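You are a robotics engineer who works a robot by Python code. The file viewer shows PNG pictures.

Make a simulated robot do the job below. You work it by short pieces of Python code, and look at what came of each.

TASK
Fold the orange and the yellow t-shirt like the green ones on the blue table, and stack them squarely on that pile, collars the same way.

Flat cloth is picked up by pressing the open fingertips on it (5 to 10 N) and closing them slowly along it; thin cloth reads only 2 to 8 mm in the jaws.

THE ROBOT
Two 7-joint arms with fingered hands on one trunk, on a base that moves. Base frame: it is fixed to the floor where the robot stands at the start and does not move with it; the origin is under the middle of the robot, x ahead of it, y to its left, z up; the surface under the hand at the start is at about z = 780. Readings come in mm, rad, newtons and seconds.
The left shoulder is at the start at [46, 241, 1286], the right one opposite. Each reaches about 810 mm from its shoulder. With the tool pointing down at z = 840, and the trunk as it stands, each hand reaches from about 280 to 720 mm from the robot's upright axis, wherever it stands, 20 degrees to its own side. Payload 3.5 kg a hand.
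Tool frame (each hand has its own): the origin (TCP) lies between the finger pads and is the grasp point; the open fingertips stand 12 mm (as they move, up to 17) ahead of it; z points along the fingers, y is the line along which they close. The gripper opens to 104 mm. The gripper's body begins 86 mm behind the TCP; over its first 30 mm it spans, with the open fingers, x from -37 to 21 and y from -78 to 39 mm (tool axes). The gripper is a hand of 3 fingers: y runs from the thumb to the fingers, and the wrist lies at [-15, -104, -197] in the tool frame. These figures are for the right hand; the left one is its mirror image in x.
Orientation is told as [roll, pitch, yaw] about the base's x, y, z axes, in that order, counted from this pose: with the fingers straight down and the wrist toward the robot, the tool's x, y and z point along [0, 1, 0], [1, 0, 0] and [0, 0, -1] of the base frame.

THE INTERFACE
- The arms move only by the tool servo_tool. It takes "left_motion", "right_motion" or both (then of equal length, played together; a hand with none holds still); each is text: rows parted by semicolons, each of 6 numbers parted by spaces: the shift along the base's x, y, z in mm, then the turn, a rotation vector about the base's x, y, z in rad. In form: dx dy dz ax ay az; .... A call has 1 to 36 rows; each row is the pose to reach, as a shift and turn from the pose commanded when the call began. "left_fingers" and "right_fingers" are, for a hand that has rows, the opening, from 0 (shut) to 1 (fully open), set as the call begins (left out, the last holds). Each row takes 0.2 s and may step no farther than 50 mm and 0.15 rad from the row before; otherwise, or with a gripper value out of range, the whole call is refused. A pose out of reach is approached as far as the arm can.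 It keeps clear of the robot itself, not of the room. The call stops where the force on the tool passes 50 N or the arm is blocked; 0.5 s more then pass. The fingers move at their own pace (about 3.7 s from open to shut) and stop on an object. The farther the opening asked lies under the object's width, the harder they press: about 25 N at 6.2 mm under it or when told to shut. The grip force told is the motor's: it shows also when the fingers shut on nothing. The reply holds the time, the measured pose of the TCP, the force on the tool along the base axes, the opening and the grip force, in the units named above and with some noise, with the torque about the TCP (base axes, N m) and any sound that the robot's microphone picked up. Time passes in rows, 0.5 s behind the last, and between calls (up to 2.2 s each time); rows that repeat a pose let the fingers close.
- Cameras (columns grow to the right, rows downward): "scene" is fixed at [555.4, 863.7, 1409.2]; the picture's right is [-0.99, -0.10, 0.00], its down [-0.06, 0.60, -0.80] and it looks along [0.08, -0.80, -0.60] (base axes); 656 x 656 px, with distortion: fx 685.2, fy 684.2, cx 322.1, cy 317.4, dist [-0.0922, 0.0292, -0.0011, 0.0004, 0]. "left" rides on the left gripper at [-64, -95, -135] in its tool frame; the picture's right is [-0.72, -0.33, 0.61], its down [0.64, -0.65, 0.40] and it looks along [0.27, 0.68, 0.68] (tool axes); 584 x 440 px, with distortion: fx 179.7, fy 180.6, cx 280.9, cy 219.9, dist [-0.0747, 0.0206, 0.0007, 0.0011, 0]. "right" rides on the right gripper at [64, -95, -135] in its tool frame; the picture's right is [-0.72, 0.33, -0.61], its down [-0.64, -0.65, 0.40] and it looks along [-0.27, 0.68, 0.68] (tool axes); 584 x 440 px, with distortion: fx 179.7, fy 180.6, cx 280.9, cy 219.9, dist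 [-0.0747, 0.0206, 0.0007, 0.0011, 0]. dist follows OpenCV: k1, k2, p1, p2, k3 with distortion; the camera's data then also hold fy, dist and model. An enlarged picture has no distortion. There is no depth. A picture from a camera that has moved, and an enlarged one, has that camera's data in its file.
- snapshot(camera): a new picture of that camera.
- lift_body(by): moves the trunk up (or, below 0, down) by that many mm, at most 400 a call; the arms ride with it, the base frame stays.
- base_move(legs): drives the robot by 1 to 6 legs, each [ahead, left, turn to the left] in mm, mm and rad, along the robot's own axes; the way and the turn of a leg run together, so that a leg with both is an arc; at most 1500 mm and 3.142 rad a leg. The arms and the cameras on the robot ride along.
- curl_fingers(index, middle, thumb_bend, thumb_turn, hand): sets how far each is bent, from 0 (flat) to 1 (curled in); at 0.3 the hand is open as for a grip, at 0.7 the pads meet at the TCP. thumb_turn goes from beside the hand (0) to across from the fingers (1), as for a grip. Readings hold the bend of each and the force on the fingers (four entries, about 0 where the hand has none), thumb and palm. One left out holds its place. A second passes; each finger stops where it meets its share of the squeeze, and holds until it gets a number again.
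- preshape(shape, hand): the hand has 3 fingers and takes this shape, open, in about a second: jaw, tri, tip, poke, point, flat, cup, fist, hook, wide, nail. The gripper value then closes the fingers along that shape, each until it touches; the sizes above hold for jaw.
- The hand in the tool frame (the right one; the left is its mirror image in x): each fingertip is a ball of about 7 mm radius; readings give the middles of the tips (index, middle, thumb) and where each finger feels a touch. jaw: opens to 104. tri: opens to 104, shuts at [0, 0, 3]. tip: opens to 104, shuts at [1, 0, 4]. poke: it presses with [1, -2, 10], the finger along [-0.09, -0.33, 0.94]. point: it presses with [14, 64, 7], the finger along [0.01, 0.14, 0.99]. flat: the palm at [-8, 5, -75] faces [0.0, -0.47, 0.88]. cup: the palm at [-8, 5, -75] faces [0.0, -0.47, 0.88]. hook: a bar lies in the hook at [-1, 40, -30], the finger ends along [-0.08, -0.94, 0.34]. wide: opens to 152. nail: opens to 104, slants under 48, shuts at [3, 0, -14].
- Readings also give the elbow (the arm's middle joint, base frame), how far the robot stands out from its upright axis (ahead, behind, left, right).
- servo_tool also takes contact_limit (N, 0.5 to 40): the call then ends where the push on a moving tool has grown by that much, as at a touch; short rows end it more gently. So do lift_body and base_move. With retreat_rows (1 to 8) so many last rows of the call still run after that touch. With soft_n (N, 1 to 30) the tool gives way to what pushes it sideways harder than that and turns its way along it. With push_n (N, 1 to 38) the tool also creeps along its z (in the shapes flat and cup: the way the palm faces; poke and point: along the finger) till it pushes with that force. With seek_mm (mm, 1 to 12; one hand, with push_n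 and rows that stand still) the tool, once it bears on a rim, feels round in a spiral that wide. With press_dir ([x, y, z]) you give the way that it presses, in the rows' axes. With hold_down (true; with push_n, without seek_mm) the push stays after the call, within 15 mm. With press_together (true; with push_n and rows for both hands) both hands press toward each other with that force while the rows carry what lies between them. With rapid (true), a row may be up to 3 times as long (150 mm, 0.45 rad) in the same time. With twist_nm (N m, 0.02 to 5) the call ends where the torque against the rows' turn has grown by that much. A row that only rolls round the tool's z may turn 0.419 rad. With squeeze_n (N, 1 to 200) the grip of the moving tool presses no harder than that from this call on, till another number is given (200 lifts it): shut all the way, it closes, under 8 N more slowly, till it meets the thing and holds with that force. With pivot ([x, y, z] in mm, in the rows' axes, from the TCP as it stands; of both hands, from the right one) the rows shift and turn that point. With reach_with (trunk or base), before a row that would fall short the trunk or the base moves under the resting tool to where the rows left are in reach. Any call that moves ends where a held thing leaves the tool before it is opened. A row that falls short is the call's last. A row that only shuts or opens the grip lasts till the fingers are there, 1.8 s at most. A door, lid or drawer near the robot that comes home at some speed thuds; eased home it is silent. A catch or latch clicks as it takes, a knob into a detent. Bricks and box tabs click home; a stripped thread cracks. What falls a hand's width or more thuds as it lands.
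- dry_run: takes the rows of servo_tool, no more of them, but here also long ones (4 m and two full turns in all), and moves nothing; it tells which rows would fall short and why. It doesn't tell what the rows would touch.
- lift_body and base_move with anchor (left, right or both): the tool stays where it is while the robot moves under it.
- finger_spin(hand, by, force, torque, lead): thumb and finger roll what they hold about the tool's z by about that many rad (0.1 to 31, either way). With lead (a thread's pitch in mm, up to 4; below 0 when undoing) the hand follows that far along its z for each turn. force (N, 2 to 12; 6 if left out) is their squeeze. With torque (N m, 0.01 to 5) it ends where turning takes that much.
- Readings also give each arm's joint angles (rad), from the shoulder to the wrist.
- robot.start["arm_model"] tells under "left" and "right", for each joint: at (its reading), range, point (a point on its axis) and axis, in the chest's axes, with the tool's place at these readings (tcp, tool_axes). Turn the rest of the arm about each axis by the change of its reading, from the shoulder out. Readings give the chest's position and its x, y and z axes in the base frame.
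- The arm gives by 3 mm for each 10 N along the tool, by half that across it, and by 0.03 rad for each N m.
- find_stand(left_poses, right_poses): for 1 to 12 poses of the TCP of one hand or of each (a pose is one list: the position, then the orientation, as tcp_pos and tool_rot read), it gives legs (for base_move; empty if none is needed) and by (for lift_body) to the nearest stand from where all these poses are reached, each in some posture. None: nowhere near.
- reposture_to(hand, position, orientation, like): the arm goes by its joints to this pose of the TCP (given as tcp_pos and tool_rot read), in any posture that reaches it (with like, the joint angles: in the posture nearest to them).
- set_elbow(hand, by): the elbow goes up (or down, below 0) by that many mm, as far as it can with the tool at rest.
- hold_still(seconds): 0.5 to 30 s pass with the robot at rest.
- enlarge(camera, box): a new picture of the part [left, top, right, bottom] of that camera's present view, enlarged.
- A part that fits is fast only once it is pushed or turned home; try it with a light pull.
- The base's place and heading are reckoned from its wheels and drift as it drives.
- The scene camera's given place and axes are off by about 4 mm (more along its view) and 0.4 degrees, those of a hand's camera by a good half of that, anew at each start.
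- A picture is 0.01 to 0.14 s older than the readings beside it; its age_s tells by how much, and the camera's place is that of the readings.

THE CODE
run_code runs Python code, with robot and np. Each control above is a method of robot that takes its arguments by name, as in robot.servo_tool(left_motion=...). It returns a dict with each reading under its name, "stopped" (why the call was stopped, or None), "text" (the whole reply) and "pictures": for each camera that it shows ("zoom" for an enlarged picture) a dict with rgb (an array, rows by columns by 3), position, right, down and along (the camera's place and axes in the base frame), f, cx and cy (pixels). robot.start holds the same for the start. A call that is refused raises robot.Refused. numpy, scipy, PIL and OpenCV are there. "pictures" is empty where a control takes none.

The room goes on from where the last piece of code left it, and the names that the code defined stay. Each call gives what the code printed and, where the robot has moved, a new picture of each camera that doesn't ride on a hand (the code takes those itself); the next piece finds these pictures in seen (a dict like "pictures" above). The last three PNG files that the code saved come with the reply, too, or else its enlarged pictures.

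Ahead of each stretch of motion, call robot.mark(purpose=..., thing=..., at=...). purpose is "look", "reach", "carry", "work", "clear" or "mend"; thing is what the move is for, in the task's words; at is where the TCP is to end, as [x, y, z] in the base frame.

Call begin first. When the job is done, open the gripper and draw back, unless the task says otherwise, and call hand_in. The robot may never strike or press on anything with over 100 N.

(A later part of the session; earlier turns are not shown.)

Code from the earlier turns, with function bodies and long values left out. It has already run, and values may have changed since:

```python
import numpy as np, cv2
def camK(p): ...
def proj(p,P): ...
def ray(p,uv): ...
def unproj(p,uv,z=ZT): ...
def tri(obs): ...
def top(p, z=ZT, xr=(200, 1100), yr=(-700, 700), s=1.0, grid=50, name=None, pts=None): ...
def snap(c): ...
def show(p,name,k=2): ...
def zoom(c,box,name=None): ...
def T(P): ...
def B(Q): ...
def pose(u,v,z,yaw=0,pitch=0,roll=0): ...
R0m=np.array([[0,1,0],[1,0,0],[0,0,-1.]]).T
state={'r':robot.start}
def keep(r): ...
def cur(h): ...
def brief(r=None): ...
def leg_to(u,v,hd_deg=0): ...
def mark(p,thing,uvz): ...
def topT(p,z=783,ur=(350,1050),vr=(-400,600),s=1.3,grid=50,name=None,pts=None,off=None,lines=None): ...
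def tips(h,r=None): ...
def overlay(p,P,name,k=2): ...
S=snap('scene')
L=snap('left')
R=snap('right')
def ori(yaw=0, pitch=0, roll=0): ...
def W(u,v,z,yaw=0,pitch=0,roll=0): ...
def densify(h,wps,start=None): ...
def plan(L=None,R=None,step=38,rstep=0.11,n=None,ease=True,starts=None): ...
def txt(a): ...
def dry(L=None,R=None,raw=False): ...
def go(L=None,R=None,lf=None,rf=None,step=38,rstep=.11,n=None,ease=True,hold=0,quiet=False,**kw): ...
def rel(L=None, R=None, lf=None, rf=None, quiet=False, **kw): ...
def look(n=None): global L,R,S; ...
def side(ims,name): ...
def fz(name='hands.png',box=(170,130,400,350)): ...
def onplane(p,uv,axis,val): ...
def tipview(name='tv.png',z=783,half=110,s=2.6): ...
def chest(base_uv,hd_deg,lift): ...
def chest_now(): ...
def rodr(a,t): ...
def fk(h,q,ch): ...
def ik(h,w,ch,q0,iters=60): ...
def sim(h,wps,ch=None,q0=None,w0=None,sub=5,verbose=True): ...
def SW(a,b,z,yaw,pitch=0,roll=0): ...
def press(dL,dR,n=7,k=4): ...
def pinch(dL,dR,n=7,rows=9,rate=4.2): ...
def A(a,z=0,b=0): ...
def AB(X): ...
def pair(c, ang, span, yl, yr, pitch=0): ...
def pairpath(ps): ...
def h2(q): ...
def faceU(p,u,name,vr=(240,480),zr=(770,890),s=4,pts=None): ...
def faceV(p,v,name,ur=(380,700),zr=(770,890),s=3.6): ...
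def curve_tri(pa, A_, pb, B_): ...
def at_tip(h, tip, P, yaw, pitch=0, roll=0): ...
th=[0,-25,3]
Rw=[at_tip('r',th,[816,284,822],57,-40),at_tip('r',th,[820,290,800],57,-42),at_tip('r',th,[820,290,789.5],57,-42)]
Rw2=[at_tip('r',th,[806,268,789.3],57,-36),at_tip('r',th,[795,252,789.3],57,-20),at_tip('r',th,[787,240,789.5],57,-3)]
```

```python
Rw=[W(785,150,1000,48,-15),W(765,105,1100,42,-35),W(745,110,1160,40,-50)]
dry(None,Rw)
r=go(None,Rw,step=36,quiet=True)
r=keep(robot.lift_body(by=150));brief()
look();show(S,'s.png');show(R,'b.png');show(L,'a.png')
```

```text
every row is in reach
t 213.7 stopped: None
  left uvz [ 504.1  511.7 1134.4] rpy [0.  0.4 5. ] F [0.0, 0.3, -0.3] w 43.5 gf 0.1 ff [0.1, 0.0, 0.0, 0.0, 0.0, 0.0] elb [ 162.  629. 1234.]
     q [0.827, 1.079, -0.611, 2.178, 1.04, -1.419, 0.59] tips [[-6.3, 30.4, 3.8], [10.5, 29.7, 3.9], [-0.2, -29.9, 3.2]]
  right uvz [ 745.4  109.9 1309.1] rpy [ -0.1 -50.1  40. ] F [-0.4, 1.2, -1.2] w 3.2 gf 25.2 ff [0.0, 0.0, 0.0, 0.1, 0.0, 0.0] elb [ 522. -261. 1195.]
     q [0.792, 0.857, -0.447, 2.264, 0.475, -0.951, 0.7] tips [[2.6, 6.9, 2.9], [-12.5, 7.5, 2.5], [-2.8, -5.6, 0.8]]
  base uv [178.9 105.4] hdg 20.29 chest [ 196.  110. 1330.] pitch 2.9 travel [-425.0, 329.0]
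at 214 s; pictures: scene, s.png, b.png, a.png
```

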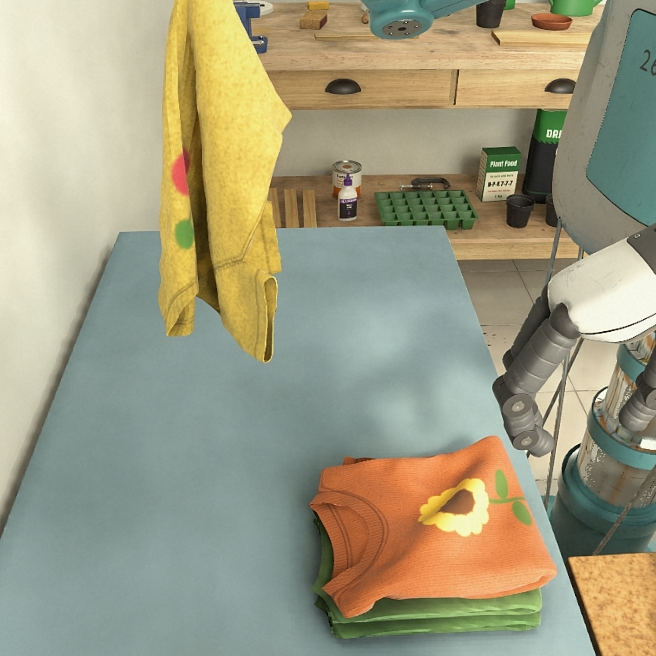

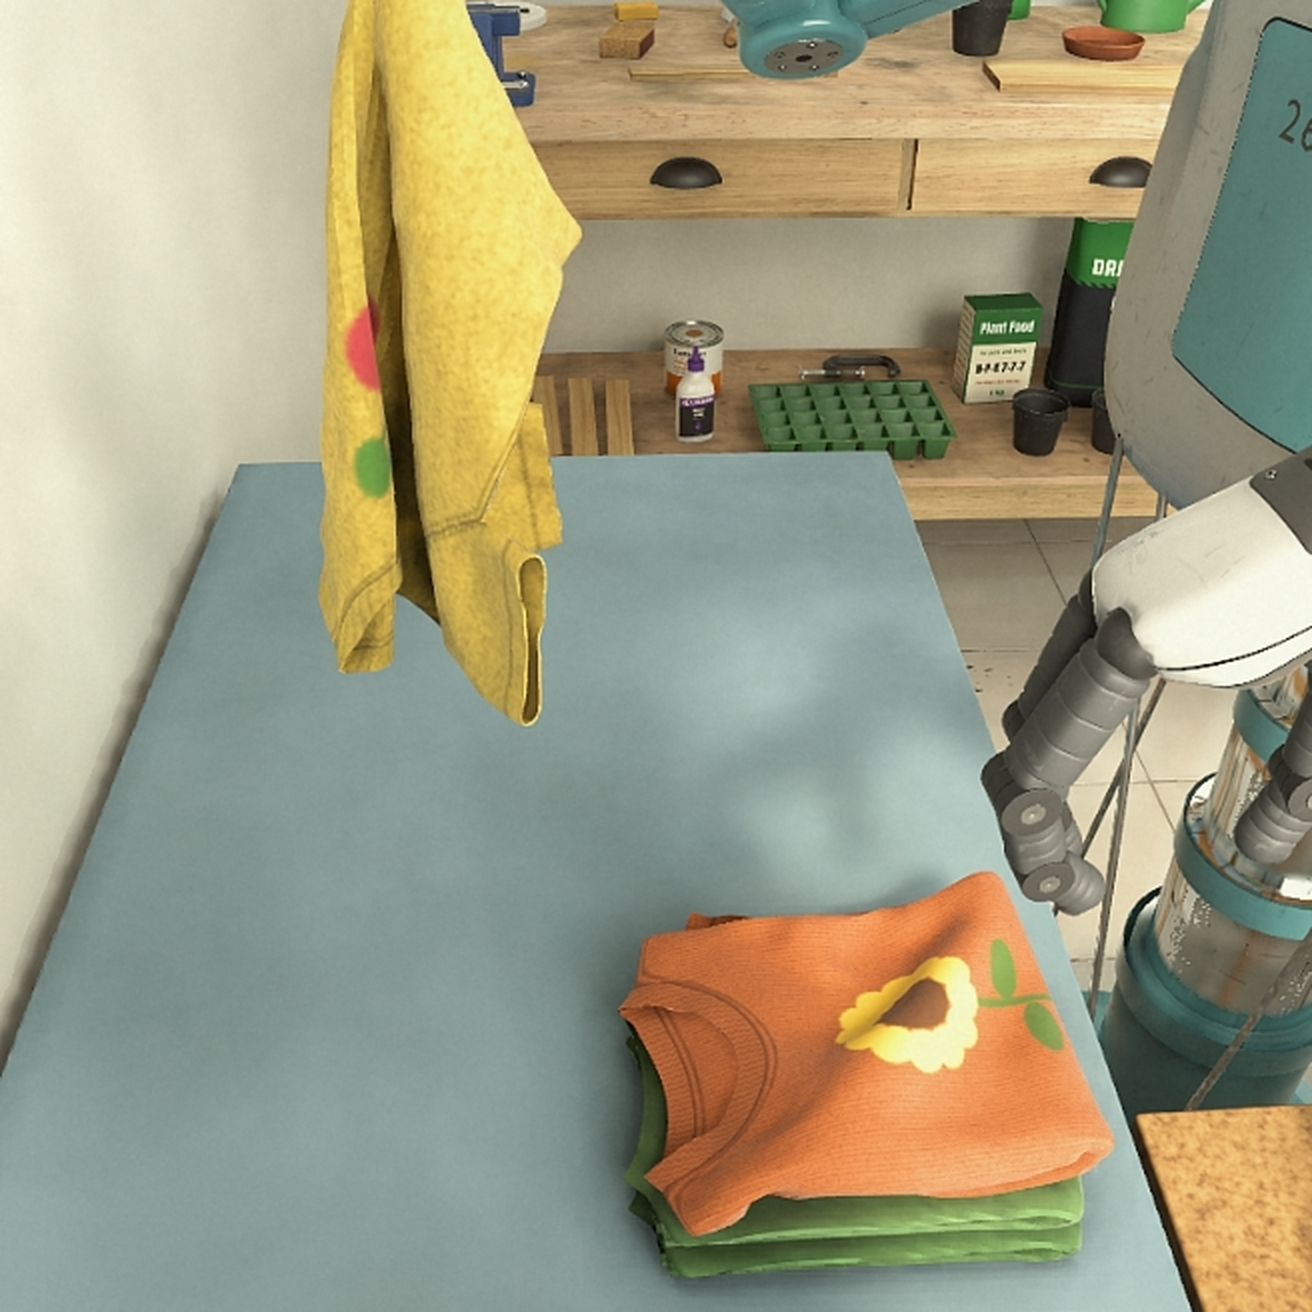

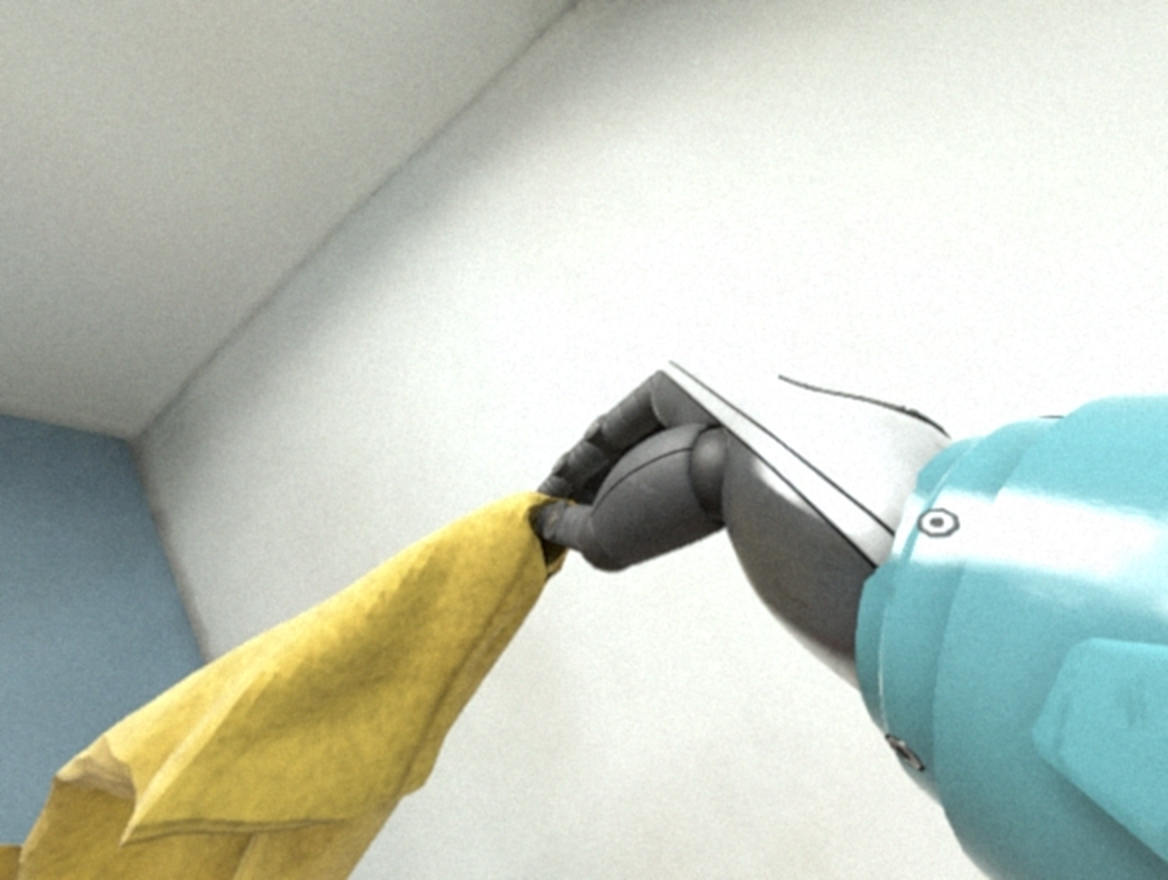

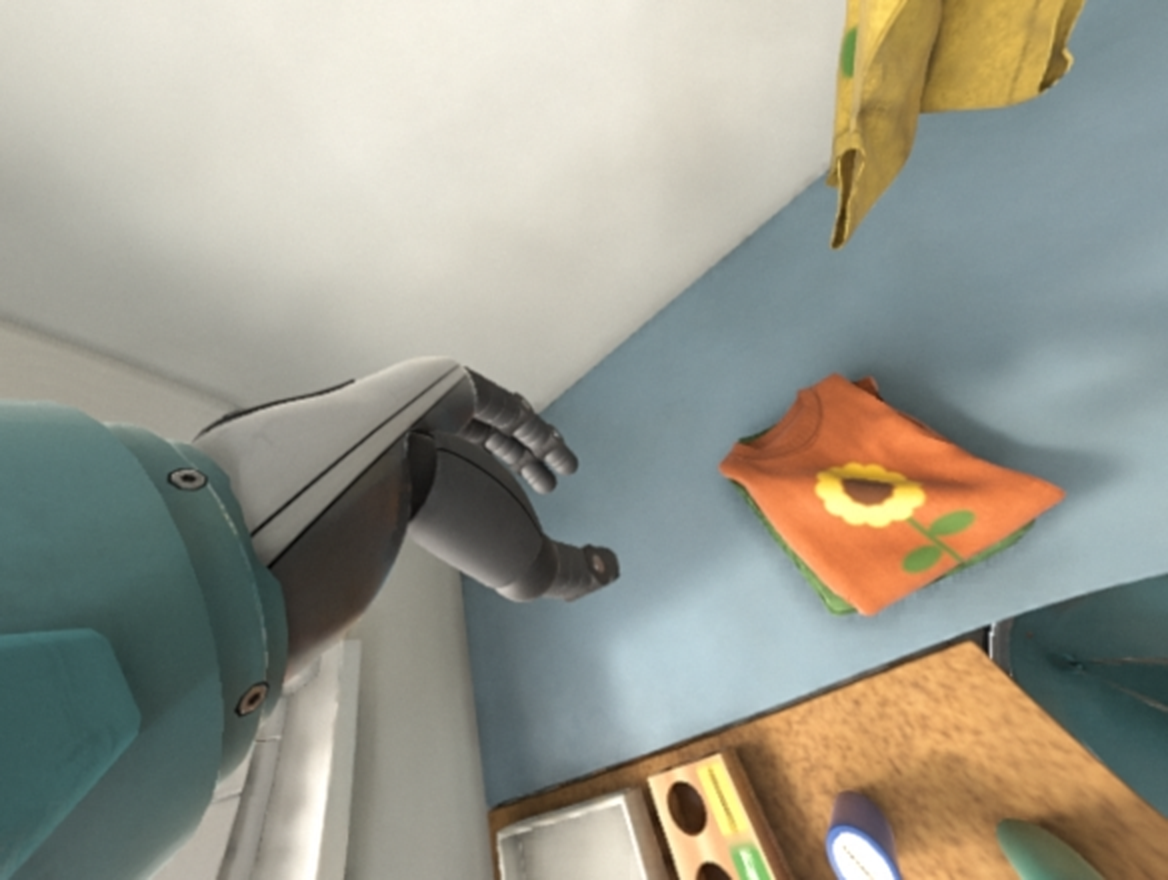

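```python
Zs=zoom('scene',(215,40,335,160),'z1.png');Zr=zoom('right',(0,330,130,440),'z2.png')
for a in [(582,233),(562,266)]:
    for b in [(125,840),(55,778),(135,795)]:
        X,e=tri([(S,h2(a)),(R,h2(b))]);print(a,b,T(X).round(0),np.round(e,1),np.linalg.norm(X-cur('right')[0]).round(0))
for a,b in [((530,724),(838,247)),((535,556),(852,150))]:
    X,e=tri([(S,h2(a)),(L,h2(b))]);print(a,b,T(X).round(0),np.round(e,1))
```

```text
(582, 233) (125, 840) [ 674.  120. 1165.] [1.8 1.8] 161.0
(582, 233) (55, 778) [ 668.  142. 1170.] [8.2 8.2] 162.0
(582, 233) (135, 795) [ 674.  128. 1168.] [1.6 1.6] 159.0
(562, 266) (125, 840) [ 684.  126. 1150.] [2.5 2.5] 171.0
(562, 266) (55, 778) [ 677.  150. 1157.] [9.4 9.4] 172.0
(562, 266) (135, 795) [ 684.  135. 1154.] [2.2 2.2] 169.0
(530, 724) (838, 247) [708. 230. 941.] [1. 1.]
(535, 556) (852, 150) [ 701.  215. 1035.] [2.4 2.4]
at 215 s; pictures: z1.png, z2.png
```

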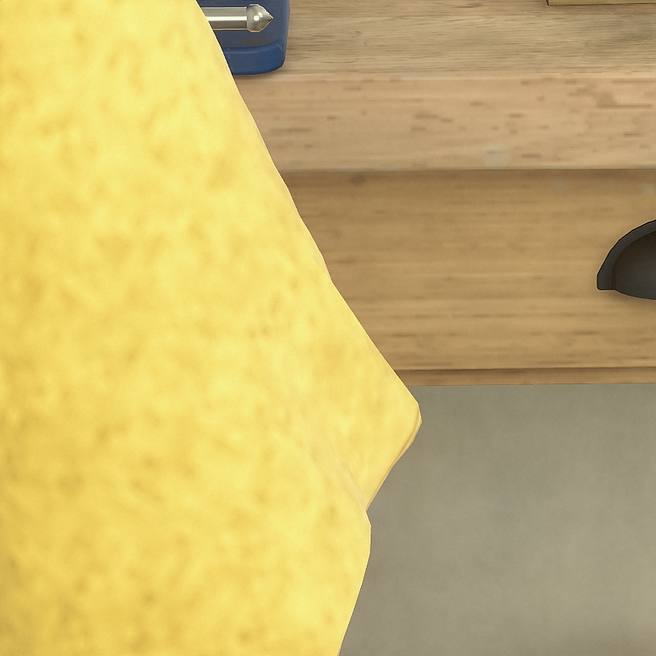

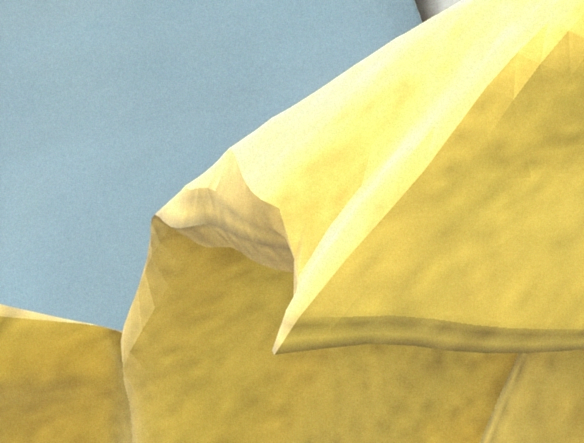

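```python
c,D=ray(R,[h2((410,793))]);P=cur('right')[0]
for t in (100,120,140,160,180): X=c+D[0]*t;print(t,T(X).round(0),np.linalg.norm(X-P).round(0))
mark('carry','yellow t-shirt, to the free part of the table',[640,-150,1309])
r=keep(robot.base_move(legs=[leg_to(110,-10,0)]));brief()
```

```text
100 [ 652.   63. 1258.] 116.0
120 [ 667.   65. 1245.] 111.0
140 [ 682.   67. 1232.] 109.0
160 [ 697.   69. 1218.] 111.0
180 [ 712.   71. 1205.] 116.0
t 217.0 stopped: None
  left uvz [ 557.   258.5 1135.6] rpy [  0.    0.3 -15.5] F [0.3, 0.1, -0.4] w 43.5 gf 0.0 ff [0.0, 0.0, 0.0, 0.0, 0.0, 0.0] elb [ 279.  488. 1235.]
     q [0.827, 1.08, -0.609, 2.18, 1.042, -1.419, 0.59] tips [[-6.3, 30.4, 3.8], [10.5, 29.7, 3.9], [-0.2, -29.9, 3.2]]
  right uvz [ 641.9 -202.2 1309.6] rpy [  0.3 -49.8  19.2] F [0.7, 1.8, -1.0] w 3.2 gf 25.0 ff [0.1, 0.0, 0.1, 0.0, 0.1, 0.1] elb [ 304. -471. 1196.]
     q [0.798, 0.857, -0.449, 2.264, 0.485, -0.958, 0.702] tips [[2.6, 6.9, 2.9], [-13.0, 7.7, 4.3], [-2.8, -5.6, 0.8]]
  base uv [112.9  -8.9] hdg -0.22 chest [ 128.  -10. 1331.] pitch 2.8 travel [-425.0, 329.0]
at 217 s; pictures: scene
```

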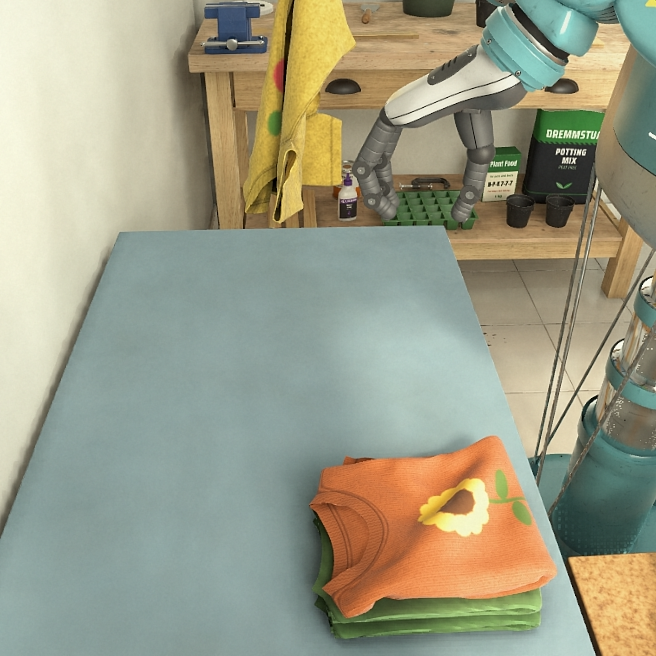

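```python
Rw=[W(665,-175,1300,0,-38),W(690,-150,1290,-25,-25)];Lw=[W(545,130,1140,-35,-30),W(530,0,1150,-45,-58)]
sim('right',Rw);sim('left',Lw);dry(Lw,Rw)
```

```text
right [ 665. -175. 1300.] err 0/0.00 worst 0 q [ 1.07  0.53 -0.68  2.15  0.21 -1.58  0.81] elb [ 387. -388. 1208.] wr [ 461. -190. 1391.]
right [ 690. -150. 1290.] err 0/0.00 worst 0 q [ 1.37  0.26 -0.93  1.73  0.14 -1.99  1.09] elb [ 438. -308. 1272.] wr [ 522.  -89. 1425.]
left [ 545.  130. 1140.] err 0/0.00 worst 0 q [ 0.5   1.   -0.61  2.42  0.58 -0.85  0.61] elb [ 250.  475. 1182.] wr [ 399.  251. 1259.]
left [ 530.    0. 1150.] err 0/0.00 worst 0 q [ 0.25  0.58 -0.69  2.29  0.04 -0.38  0.54] elb [ 224.  380. 1077.] wr [ 383.  168. 1166.]
every row is in reach
at 219 s; pictures: scene
```

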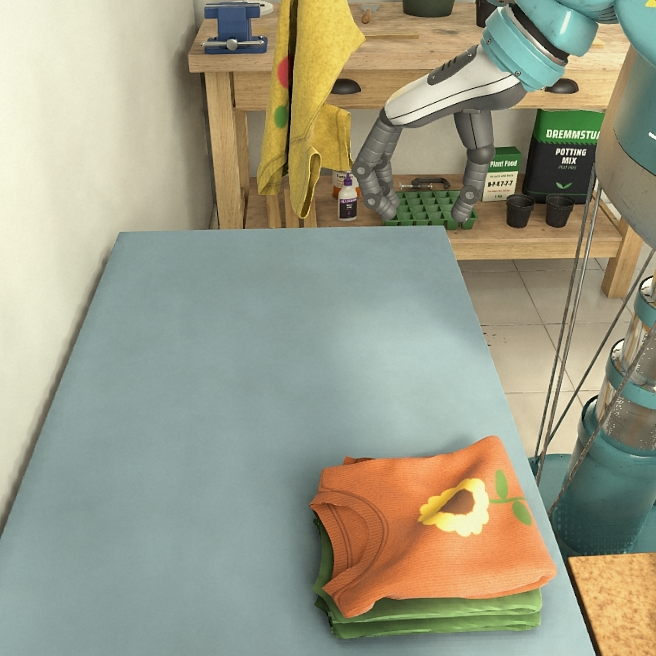

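```python
look()
show(S,'s.png',1); show(L,'l.png',2); show(R,'r.png',2)
brief()
```

```text
t 217.0 stopped: None
  left uvz [ 557.   258.5 1135.6] rpy [  0.    0.3 -15.5] F [0.3, 0.1, -0.4] w 43.5 gf 0.0 ff [0.0, 0.0, 0.0, 0.0, 0.0, 0.0] elb [ 279.  488. 1235.]
     q [0.827, 1.08, -0.609, 2.18, 1.042, -1.419, 0.59] tips [[-6.3, 30.4, 3.8], [10.5, 29.7, 3.9], [-0.2, -29.9, 3.2]]
  right uvz [ 641.9 -202.2 1309.6] rpy [  0.3 -49.8  19.2] F [0.7, 1.8, -1.0] w 3.2 gf 25.0 ff [0.1, 0.0, 0.1, 0.0, 0.1, 0.1] elb [ 304. -471. 1196.]
     q [0.798, 0.857, -0.449, 2.264, 0.485, -0.958, 0.702] tips [[2.6, 6.9, 2.9], [-13.0, 7.7, 4.3], [-2.8, -5.6, 0.8]]
  base uv [112.9  -8.9] hdg -0.22 chest [ 128.  -10. 1331.] pitch 2.8 travel [-425.0, 329.0]
at 222 s; pictures: s.png, l.png, r.png
```

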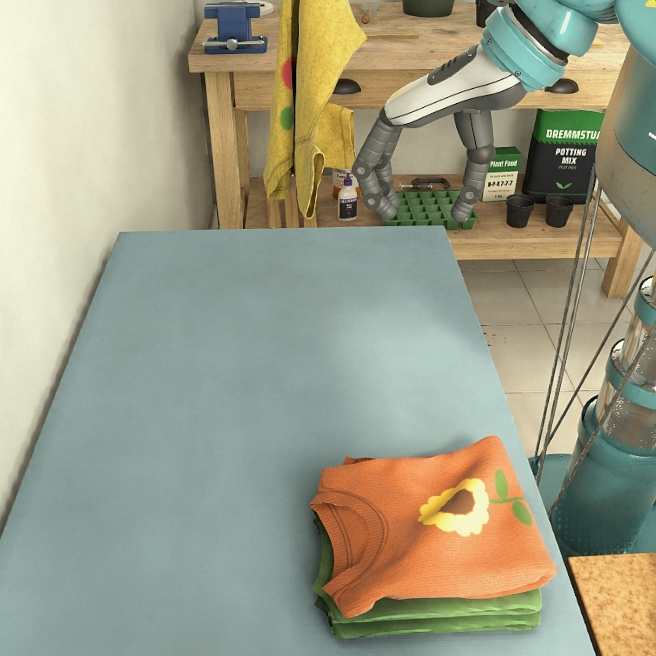

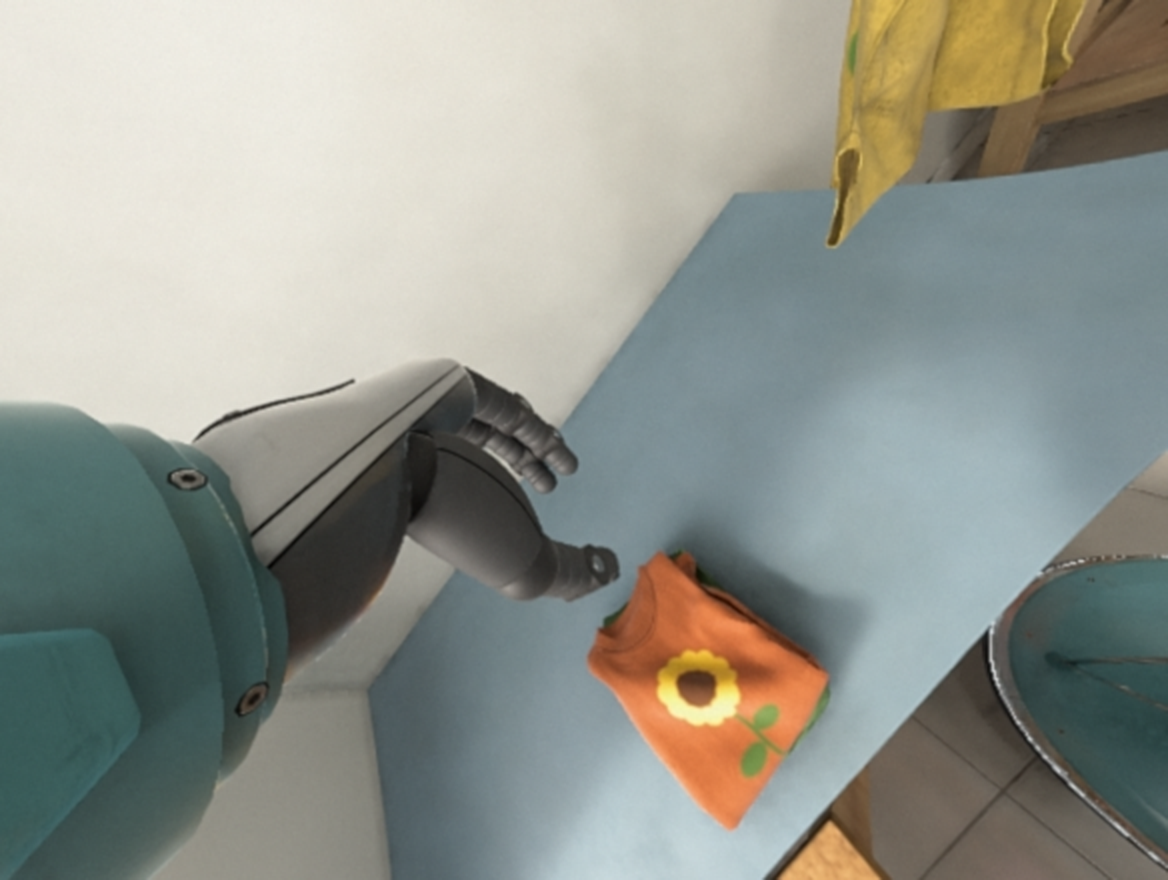

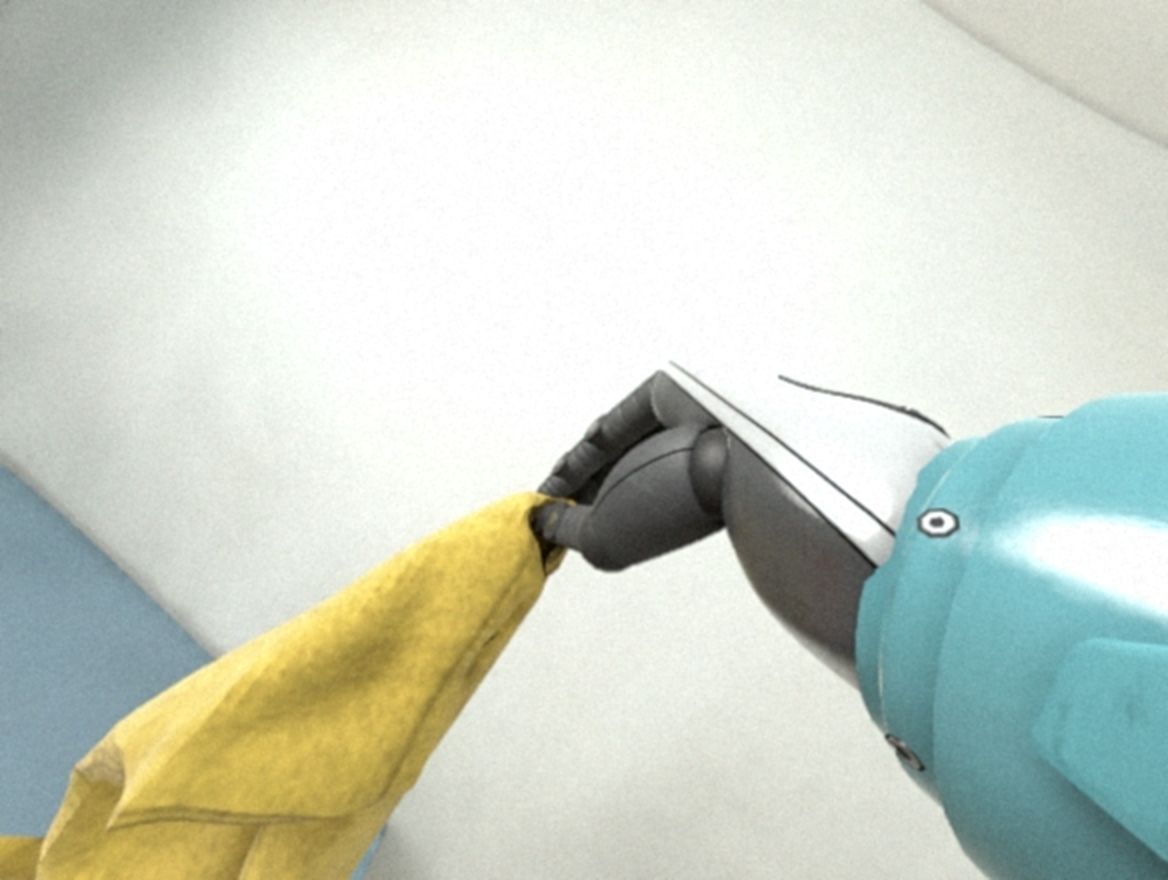

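```python
Z=zoom('right',(0,200,320,440),'zr.png')
Z2=zoom('scene',(220,0,440,230),'zs.png')
```

```text
at 224 s; pictures: zr.png, zs.png
```

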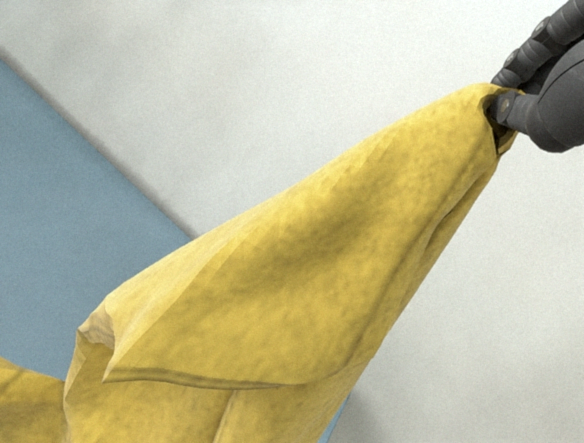

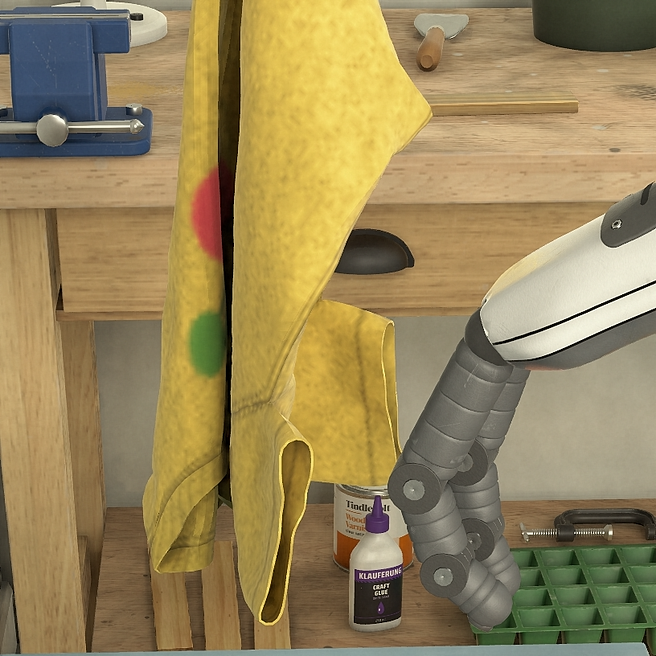

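```python
mark('reach','hem corner of the yellow t-shirt',(630,-125,1200))
Rw=[W(665,-175,1300,0,-38),W(690,-150,1290,-22,-27)]
Lw=[W(545,130,1140,-35,-30),W(530,0,1150,-45,-58)]
go(Lw,Rw,lf=0.45,hold=2)
look()
show(S,'s.png',1); show(L,'l.png',2); show(R,'r.png',2)
```

```text
t 227.7 stopped: None
  left uvz [5.3070e+02 8.0000e-01 1.1497e+03] rpy [ -0.3 -57.7 -44.9] F [0.8, 1.1, 0.2] w 45.1 gf 0.1 ff [0.0, 0.0, 0.0, 0.0, 0.0, 0.1] elb [ 223.  379. 1076.]
     q [0.243, 0.576, -0.681, 2.292, 0.091, -0.38, 0.49] tips [[-6.3, 30.4, 3.8], [10.8, 31.2, 4.3], [0.3, -31.3, 3.0]]
  right uvz [ 690.3 -149.3 1290.1] rpy [  0.  -27.  -21.9] F [0.1, 0.7, -0.5] w 3.2 gf 24.8 ff [0.1, 0.1, 0.0, 0.0, 0.1, 0.1] elb [ 432. -296. 1242.]
     q [1.258, 0.213, -0.803, 1.78, -0.003, -1.948, 0.939] tips [[2.6, 6.9, 2.9], [-12.2, 8.3, 2.9], [-2.8, -5.6, 0.8]]
  base uv [112.7  -9.2] hdg -0.22 chest [ 128.  -10. 1331.] pitch 2.8 travel [-425.0, 329.0]
  > left joints allow a turn about the tool's z of: [5.061, -0.698]
  > right joints allow a turn about the tool's z of: [0.873, -2.793]
at 228 s; pictures: scene, s.png, l.png, r.png
```

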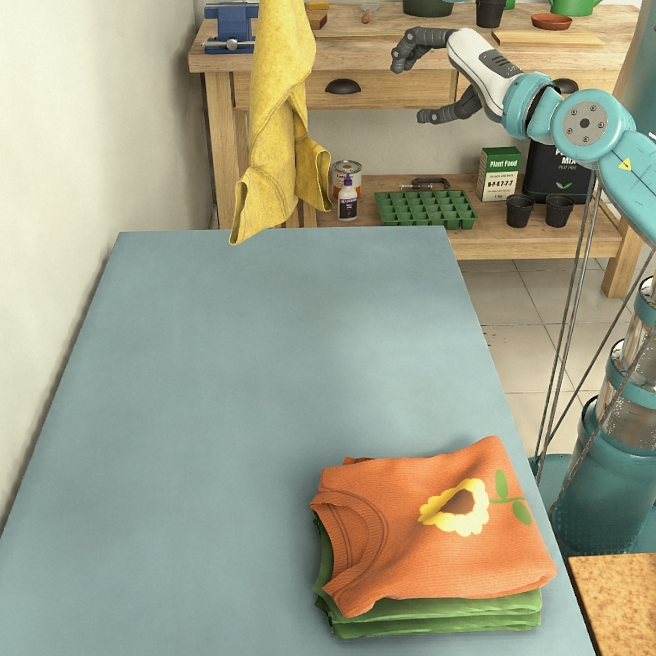

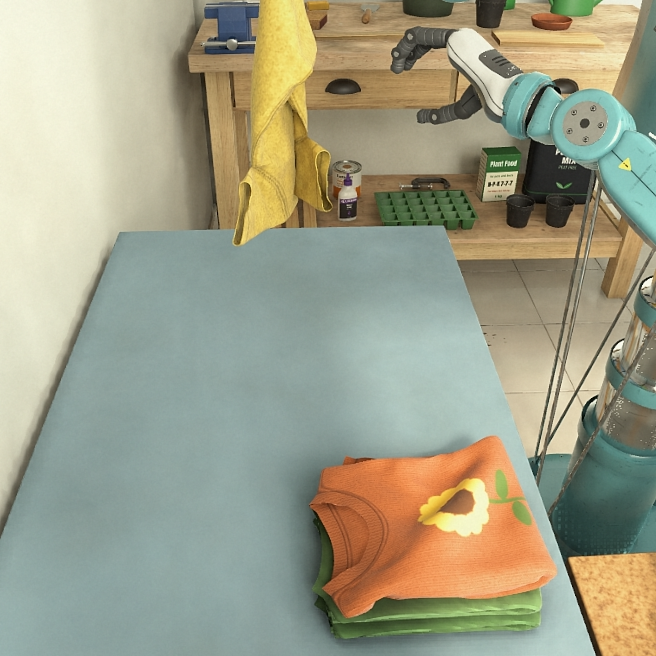

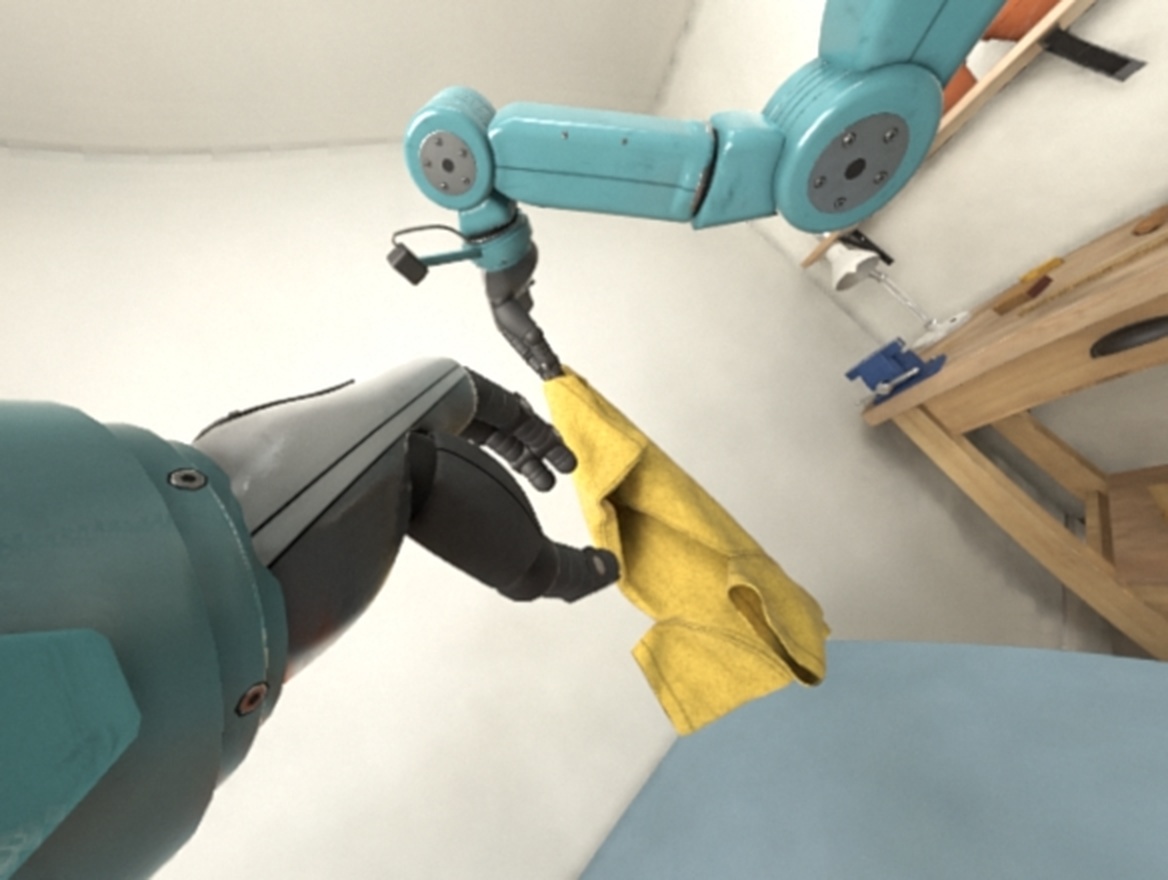

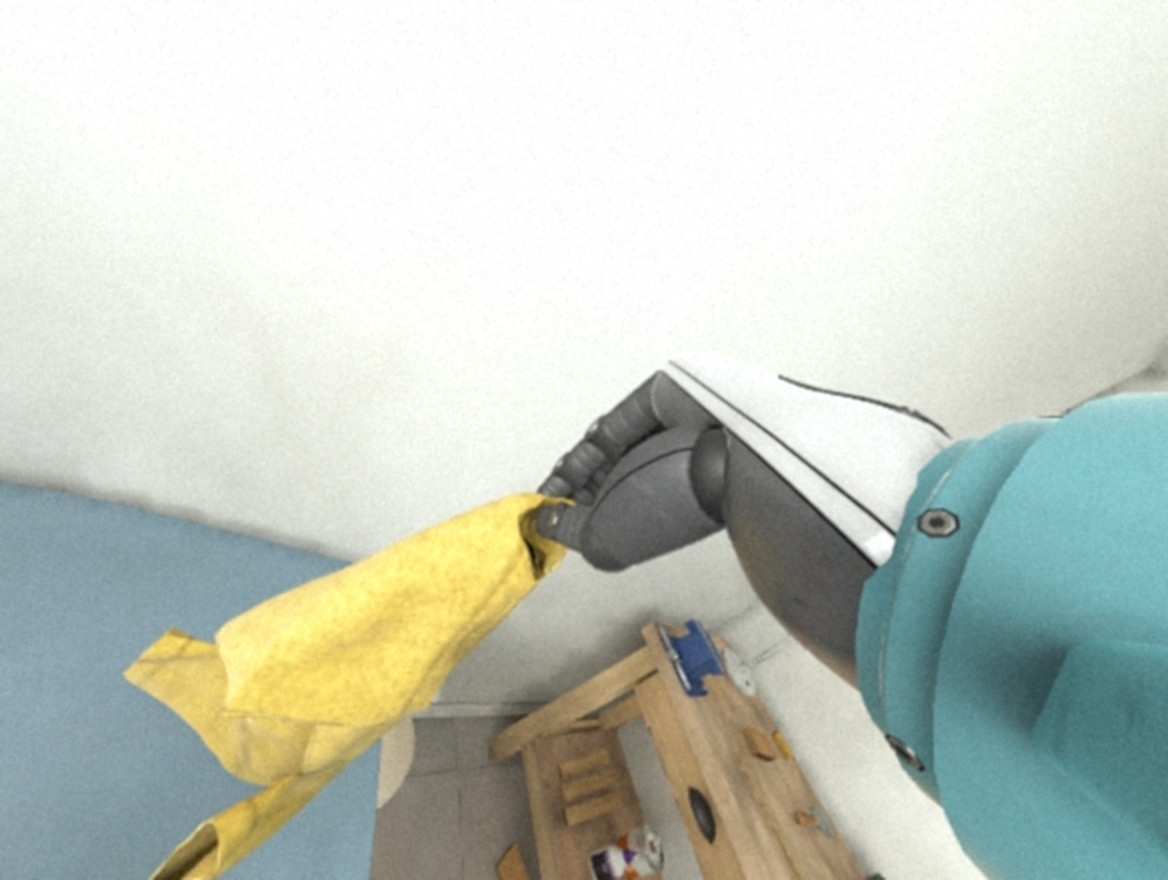

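```python
ZL=zoom('left',(255,170,375,290),'zl.png')
ZR=zoom('right',(90,230,300,400),'zr.png')
ZS=zoom('scene',(220,0,360,140),'zs.png')
print(ZL['rgb'].shape,ZR['rgb'].shape,ZS['rgb'].shape)
```

```text
(443, 584, 3) (443, 584, 3) (656, 656, 3)
at 228 s; pictures: zl.png, zr.png, zs.png
```

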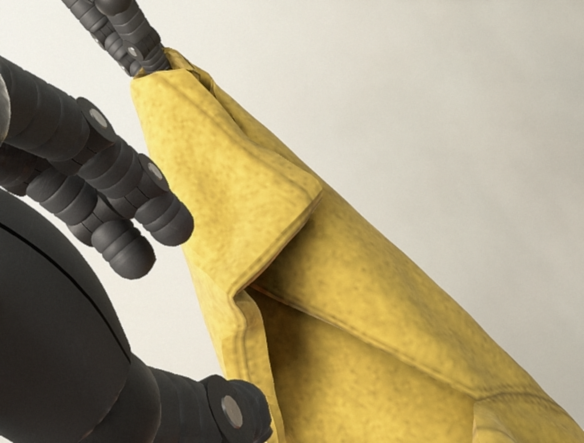

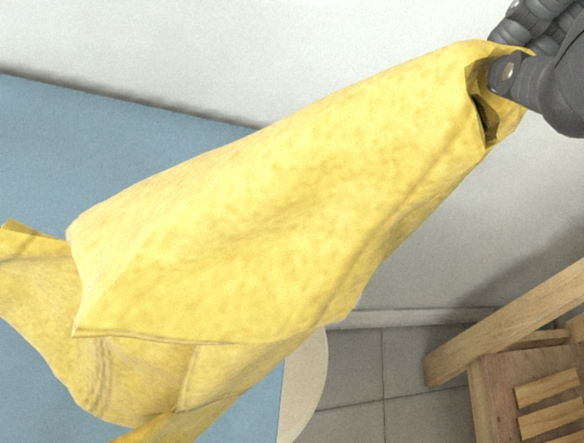

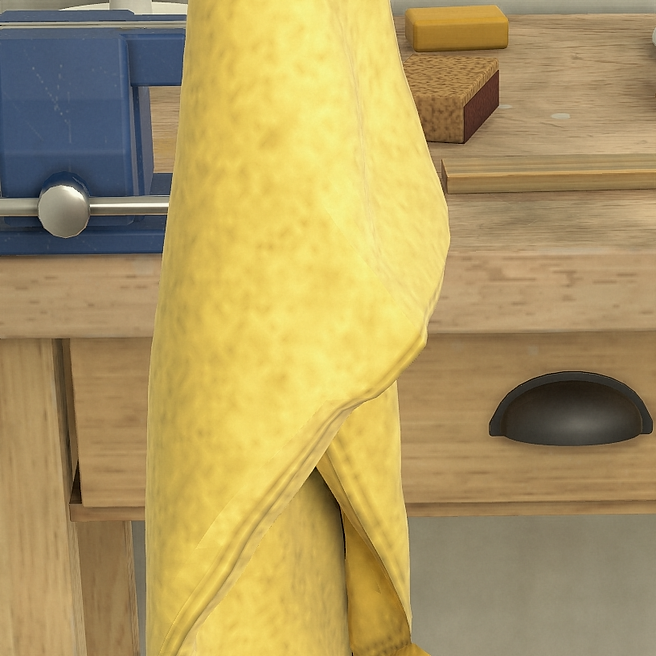

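```python
def tt(obs):
    X,e=tri(obs); print(T(X).round(1),np.round(e,1)); return T(X)
print('A');
for a in [(352,305),(340,320),(360,290),(320,328)]: tt([(ZL,(322,188)),(ZR,a)])
tt([(ZL,(322,188)),(ZS,(449,240))])
print('fold'); tt([(ZL,(234,296)),(ZR,(75,333)),(ZS,(424,345))])
print('fold2'); tt([(ZR,(68,232)),(ZS,(350,405))])
print('hem top'); tt([(ZL,(193,71)),(ZR,(487,148))])
print('cams',T(L['position']),T(R['position']))
```

```text
A
[ 654.8 -164.2 1166.2] [1.1 1.1]
[ 649.5 -159.3 1165.7] [0.7 0.7]
[ 660.3 -168.2 1166.5] [0.7 0.7]
[ 645.9 -153.3 1164.7] [1.7 1.7]
[ 641.3 -149.7 1160.9] [4.1 4.1]
fold
[ 652.1  -76.  1148.9] [0.6 0.6 0.8]
fold2
[ 678.4  -61.7 1141.5] [7.2 7.2]
hem top
[ 666.2 -154.6 1268.4] [0.1 0.1]
cams [ 368.39057477   74.17064391 1142.5       ] [ 578.90325574  -36.31171283 1367.        ]
at 228 s; pictures: none, as the robot has not moved
```

```python
def sph(p,uv,c,r):
    o,D=ray(p,[uv]);D=D[0];oc=o-B(c);b=oc@D;d=b*b-(oc@oc-r*r)
    return [T(o+D*(-b+s*np.sqrt(max(d,0)))).round(0) for s in (-1,1)],d
print(sph(Z,(355,362),(642,-202,1310),130))
tt([(Z,(105,380)),(Z2,(431,115))])
p,Rr,_,pts=fk('left',np.array(state['r']['left_joint angles']),chest_now()) if False else (None,)*4
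o=sim('left',[W(530,0,1150,-45,-58)])
print([T(x).round(0) for x in o[0][3]])
for j in robot.start['arm_model']['left']['joints'] if 'joints' in robot.start['arm_model']['left'] else []: print(j['range'])
print(robot.start['arm_model']['left'].keys())
for yaw,pit in [(-20,-115),(0,-115),(15,-115),(-20,-125),(0,-125)]:
    print(yaw,pit)
    sim('left',[W(570,-70,1145,(yaw-45)/2,-88),W(645,-148,1165,yaw,pit)])
```

```text
([array([ 516., -207., 1277.]), array([ 614., -226., 1185.])], np.float64(4565.9172697913855))
[ 574.7 -161.5 1168. ] [0. 0.]
left [ 530.    0. 1150.] err 0/0.00 worst 0 q [ 0.23  0.57 -0.68  2.29  0.08 -0.38  0.49] elb [ 221.  377. 1074.] wr [ 383.  168. 1166.]
[array([ 149.,  163., 1330.]), array([ 150.,  230., 1330.]), array([ 164.,  279., 1255.]), array([ 221.,  377., 1074.]), array([ 286.,  311., 1089.]), array([ 383.,  168., 1166.]), array([ 422.,  129., 1171.])]
dict_keys(['at', 'range', 'point', 'axis', 'slides', 'tcp', 'tool_axes'])
-20 -115
left [ 570.  -70. 1145.] err 0/0.00 worst 0 q [ 0.01 -0.12 -0.49  1.72 -0.3   0.46  0.21] elb [ 162.  181. 1031.] wr [ 409.   51. 1048.]
left [ 645. -148. 1165.] err 12/0.03 worst 12 q [ 0.88 -0.36 -1.57  0.39  1.27  1.63 -0.48] elb [ 350.   96. 1147.] wr [514. -74. 997.]
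0 -115
left [ 570.  -70. 1145.] err 0/0.00 worst 0 q [-0.11 -0.32 -0.4   1.7  -0.45  0.51  0.1 ] elb [ 130.  124. 1047.] wr [ 390.   21. 1048.]
left [ 645. -148. 1165.] err 26/0.06 worst 26 q [ 0.86 -0.38 -1.57  0.51  1.38  1.68 -0.91] elb [ 345.   90. 1145.] wr [ 487. -108. 1009.]
15 -115
left [ 570.  -70. 1145.] err 0/0.00 worst 0 q [-0.09 -0.28 -0.52  1.67  0.03  0.54 -0.43] elb [ 135.  133. 1043.] wr [ 380.   -3. 1047.]
left [ 645. -148. 1165.] err 43/0.11 worst 43 q [ 0.89 -0.38 -1.66  0.57  1.53  1.76 -1.19] elb [ 340.   91. 1140.] wr [ 477. -120. 1017.]
-20 -125
left [ 570.  -70. 1145.] err 0/0.00 worst 0 q [ 0.01 -0.12 -0.49  1.72 -0.3   0.46  0.21] elb [ 162.  181. 1031.] wr [ 409.   51. 1048.]
left [ 645. -148. 1165.] err 35/0.10 worst 35 q [ 0.86 -0.35 -1.41  0.36  1.03  1.7  -0.44] elb [ 351.   99. 1145.] wr [524. -61. 995.]
0 -125
left [ 570.  -70. 1145.] err 0/0.00 worst 0 q [-0.11 -0.32 -0.4   1.7  -0.45  0.51  0.1 ] elb [ 130.  124. 1047.] wr [ 390.   21. 1048.]
left [ 645. -148. 1165.] err 43/0.13 worst 43 q [ 0.74 -0.37 -1.05  0.5   0.71  1.6  -0.8 ] elb [ 333.   96. 1129.] wr [ 504.  -86. 1004.]
at 228 s; pictures: none, as the robot has not moved
```

```python
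print(robot.start['arm_model']['left']['range'],robot.start['arm_model']['right']['range'])
def Aof(u,v,z,yaw):
    c,s=np.cos(np.radians(yaw)),np.sin(np.radians(yaw)); return np.array([u-31*c+22*s,v-31*s-22*c,z-124])
for (u,v,z,yaw,pit) in [(650,-40,1320,-15,-60),(650,-60,1350,-22,-60),(640,-20,1330,-22,-65),(660,-30,1300,-22,-55),(620,-40,1350,-15,-65)]:
    print('---',u,v,z,yaw,pit)
    sim('right',[W(u,v,z,yaw,pit)])
    a=Aof(u,v,z,yaw)
    for dy in (0,):
        sim('left',[W(a[0]-70,a[1]+40,a[2]-30,yaw-5,-95),W(a[0],a[1]+14,a[2]+5,yaw+22-15+dy,-120)])
```

```text
[[-1.15192, 2.96706], [-0.40143, 2.56563], [-2.56563, 2.56563], [0.03491, 2.51327], [-2.86234, 2.86234], [-2.00713, 2.00713], [-3.00197, 3.00197]] [[-1.15192, 2.96706], [-0.40143, 2.56563], [-2.56563, 2.56563], [0.03491, 2.51327], [-2.86234, 2.86234], [-2.00713, 2.00713], [-3.00197, 3.00197]]
--- 650 -40 1320 -15 -60
right [ 650.  -40. 1320.] err 0/0.00 worst 0 q [ 1.26  0.11 -1.24  1.92 -0.52 -1.87  1.13] elb [ 433. -260. 1232.] wr [ 431.    3. 1328.]
left [ 544.  -13. 1166.] err 0/0.00 worst 0 q [-0.19 -0.23 -0.36  1.84 -0.39  0.62  0.12] elb [ 107.  151. 1040.] wr [ 373.   65. 1045.]
left [ 614.  -39. 1201.] err 0/0.00 worst 0 q [ 0.34 -0.35 -0.32  1.07 -0.1   1.29 -0.32] elb [ 255.  117. 1069.] wr [ 499.   -8. 1012.]
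--- 650 -60 1350 -22 -60
right [ 650.  -60. 1350.] err 0/0.00 worst 0 q [ 1.35  0.09 -1.22  1.87 -0.5  -1.98  1.09] elb [ 440. -252. 1258.] wr [ 438.   10. 1358.]
left [ 543.  -29. 1196.] err 0/0.00 worst 0 q [-0.11 -0.14 -0.44  1.92 -0.34  0.49  0.19] elb [ 128.  177. 1032.] wr [ 383.   70. 1075.]
left [ 613.  -55. 1231.] err 0/0.00 worst 0 q [ 0.34 -0.34 -0.37  1.18 -0.11  1.17 -0.22] elb [ 256.  120. 1068.] wr [ 502.   -9. 1042.]
--- 640 -20 1330 -22 -65
right [ 640.  -20. 1330.] err 0/0.00 worst 0 q [ 1.31 -0.02 -1.32  1.77 -0.65 -1.98  1.14] elb [ 435. -220. 1244.] wr [ 428.   50. 1319.]
left [ 533.   11. 1176.] err 0/0.00 worst 0 q [-0.16 -0.04 -0.38  1.95 -0.28  0.55  0.22] elb [ 113.  209. 1030.] wr [ 373.  110. 1055.]
left [ 603.  -15. 1211.] err 0/0.00 worst 0 q [ 0.24 -0.33 -0.23  1.26 -0.25  1.2  -0.06] elb [ 231.  125. 1058.] wr [ 492.   31. 1022.]
--- 660 -30 1300 -22 -55
right [ 660.  -30. 1300.] err 0/0.00 worst 0 q [ 1.28 -0.   -1.24  1.74 -0.5  -1.96  1.16] elb [ 434. -225. 1237.] wr [ 449.   39. 1328.]
left [5.530e+02 1.000e+00 1.146e+03] err 0/0.00 worst 0 q [-0.1  -0.07 -0.37  1.77 -0.26  0.65  0.2 ] elb [ 131.  199. 1029.] wr [ 393.  100. 1025.]
left [ 623.  -25. 1181.] err 0/0.00 worst 0 q [ 0.37 -0.34 -0.2   0.99 -0.21  1.36 -0.1 ] elb [ 264.  123. 1070.] wr [512.  21. 992.]
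--- 620 -40 1350 -15 -65
right [ 620.  -40. 1350.] err 0/0.00 worst 0 q [ 1.32  0.11 -1.28  2.01 -0.57 -1.96  1.09] elb [ 438. -259. 1248.] wr [ 401.    3. 1339.]
left [ 514.  -13. 1196.] err 0/0.00 worst 0 q [-0.28 -0.23 -0.42  2.01 -0.44  0.53  0.13] elb [  79.  152. 1046.] wr [ 343.   65. 1075.]
left [ 584.  -39. 1231.] err 0/0.00 worst 0 q [ 0.21 -0.35 -0.37  1.33 -0.14  1.14 -0.33] elb [ 219.  117. 1057.] wr [ 469.   -8. 1042.]
at 228 s; pictures: none, as the robot has not moved
```

```python
Rw=[W(660,-70,1325,-20,-48)]
a=Aof(660,-70,1325,-20);print(a)
Lw=[W(a[0]-65,a[1]+42,a[2]-12,-25,-112)]
sim('right',Rw); sim('left',Lw+[W(a[0]+3,a[1]+12,a[2]+18,-22,-117)])
dry(Lw+[W(a[0]+3,a[1]+12,a[2]+18,-22,-117)],Rw+Rw)
```

```text
[ 623.3450856   -80.07061321 1201.        ]
right [ 660.  -70. 1325.] err 0/0.00 worst 0 q [ 1.31  0.1  -1.09  1.87 -0.33 -1.97  1.05] elb [ 438. -257. 1249.] wr [ 451.  -10. 1379.]
left [ 558.  -38. 1189.] err 0/0.00 worst 0 q [ 0.05 -0.25 -0.36  1.5  -0.27  1.01  0.07] elb [ 178.  145. 1040.] wr [ 434.   36. 1018.]
left [ 626.  -68. 1219.] err 0/0.00 worst 0 q [ 0.37 -0.38 -0.28  1.11 -0.24  1.15 -0.03] elb [ 262.  111. 1075.] wr [ 513.   -6. 1036.]
every row is in reach
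at 228 s; pictures: scene
```

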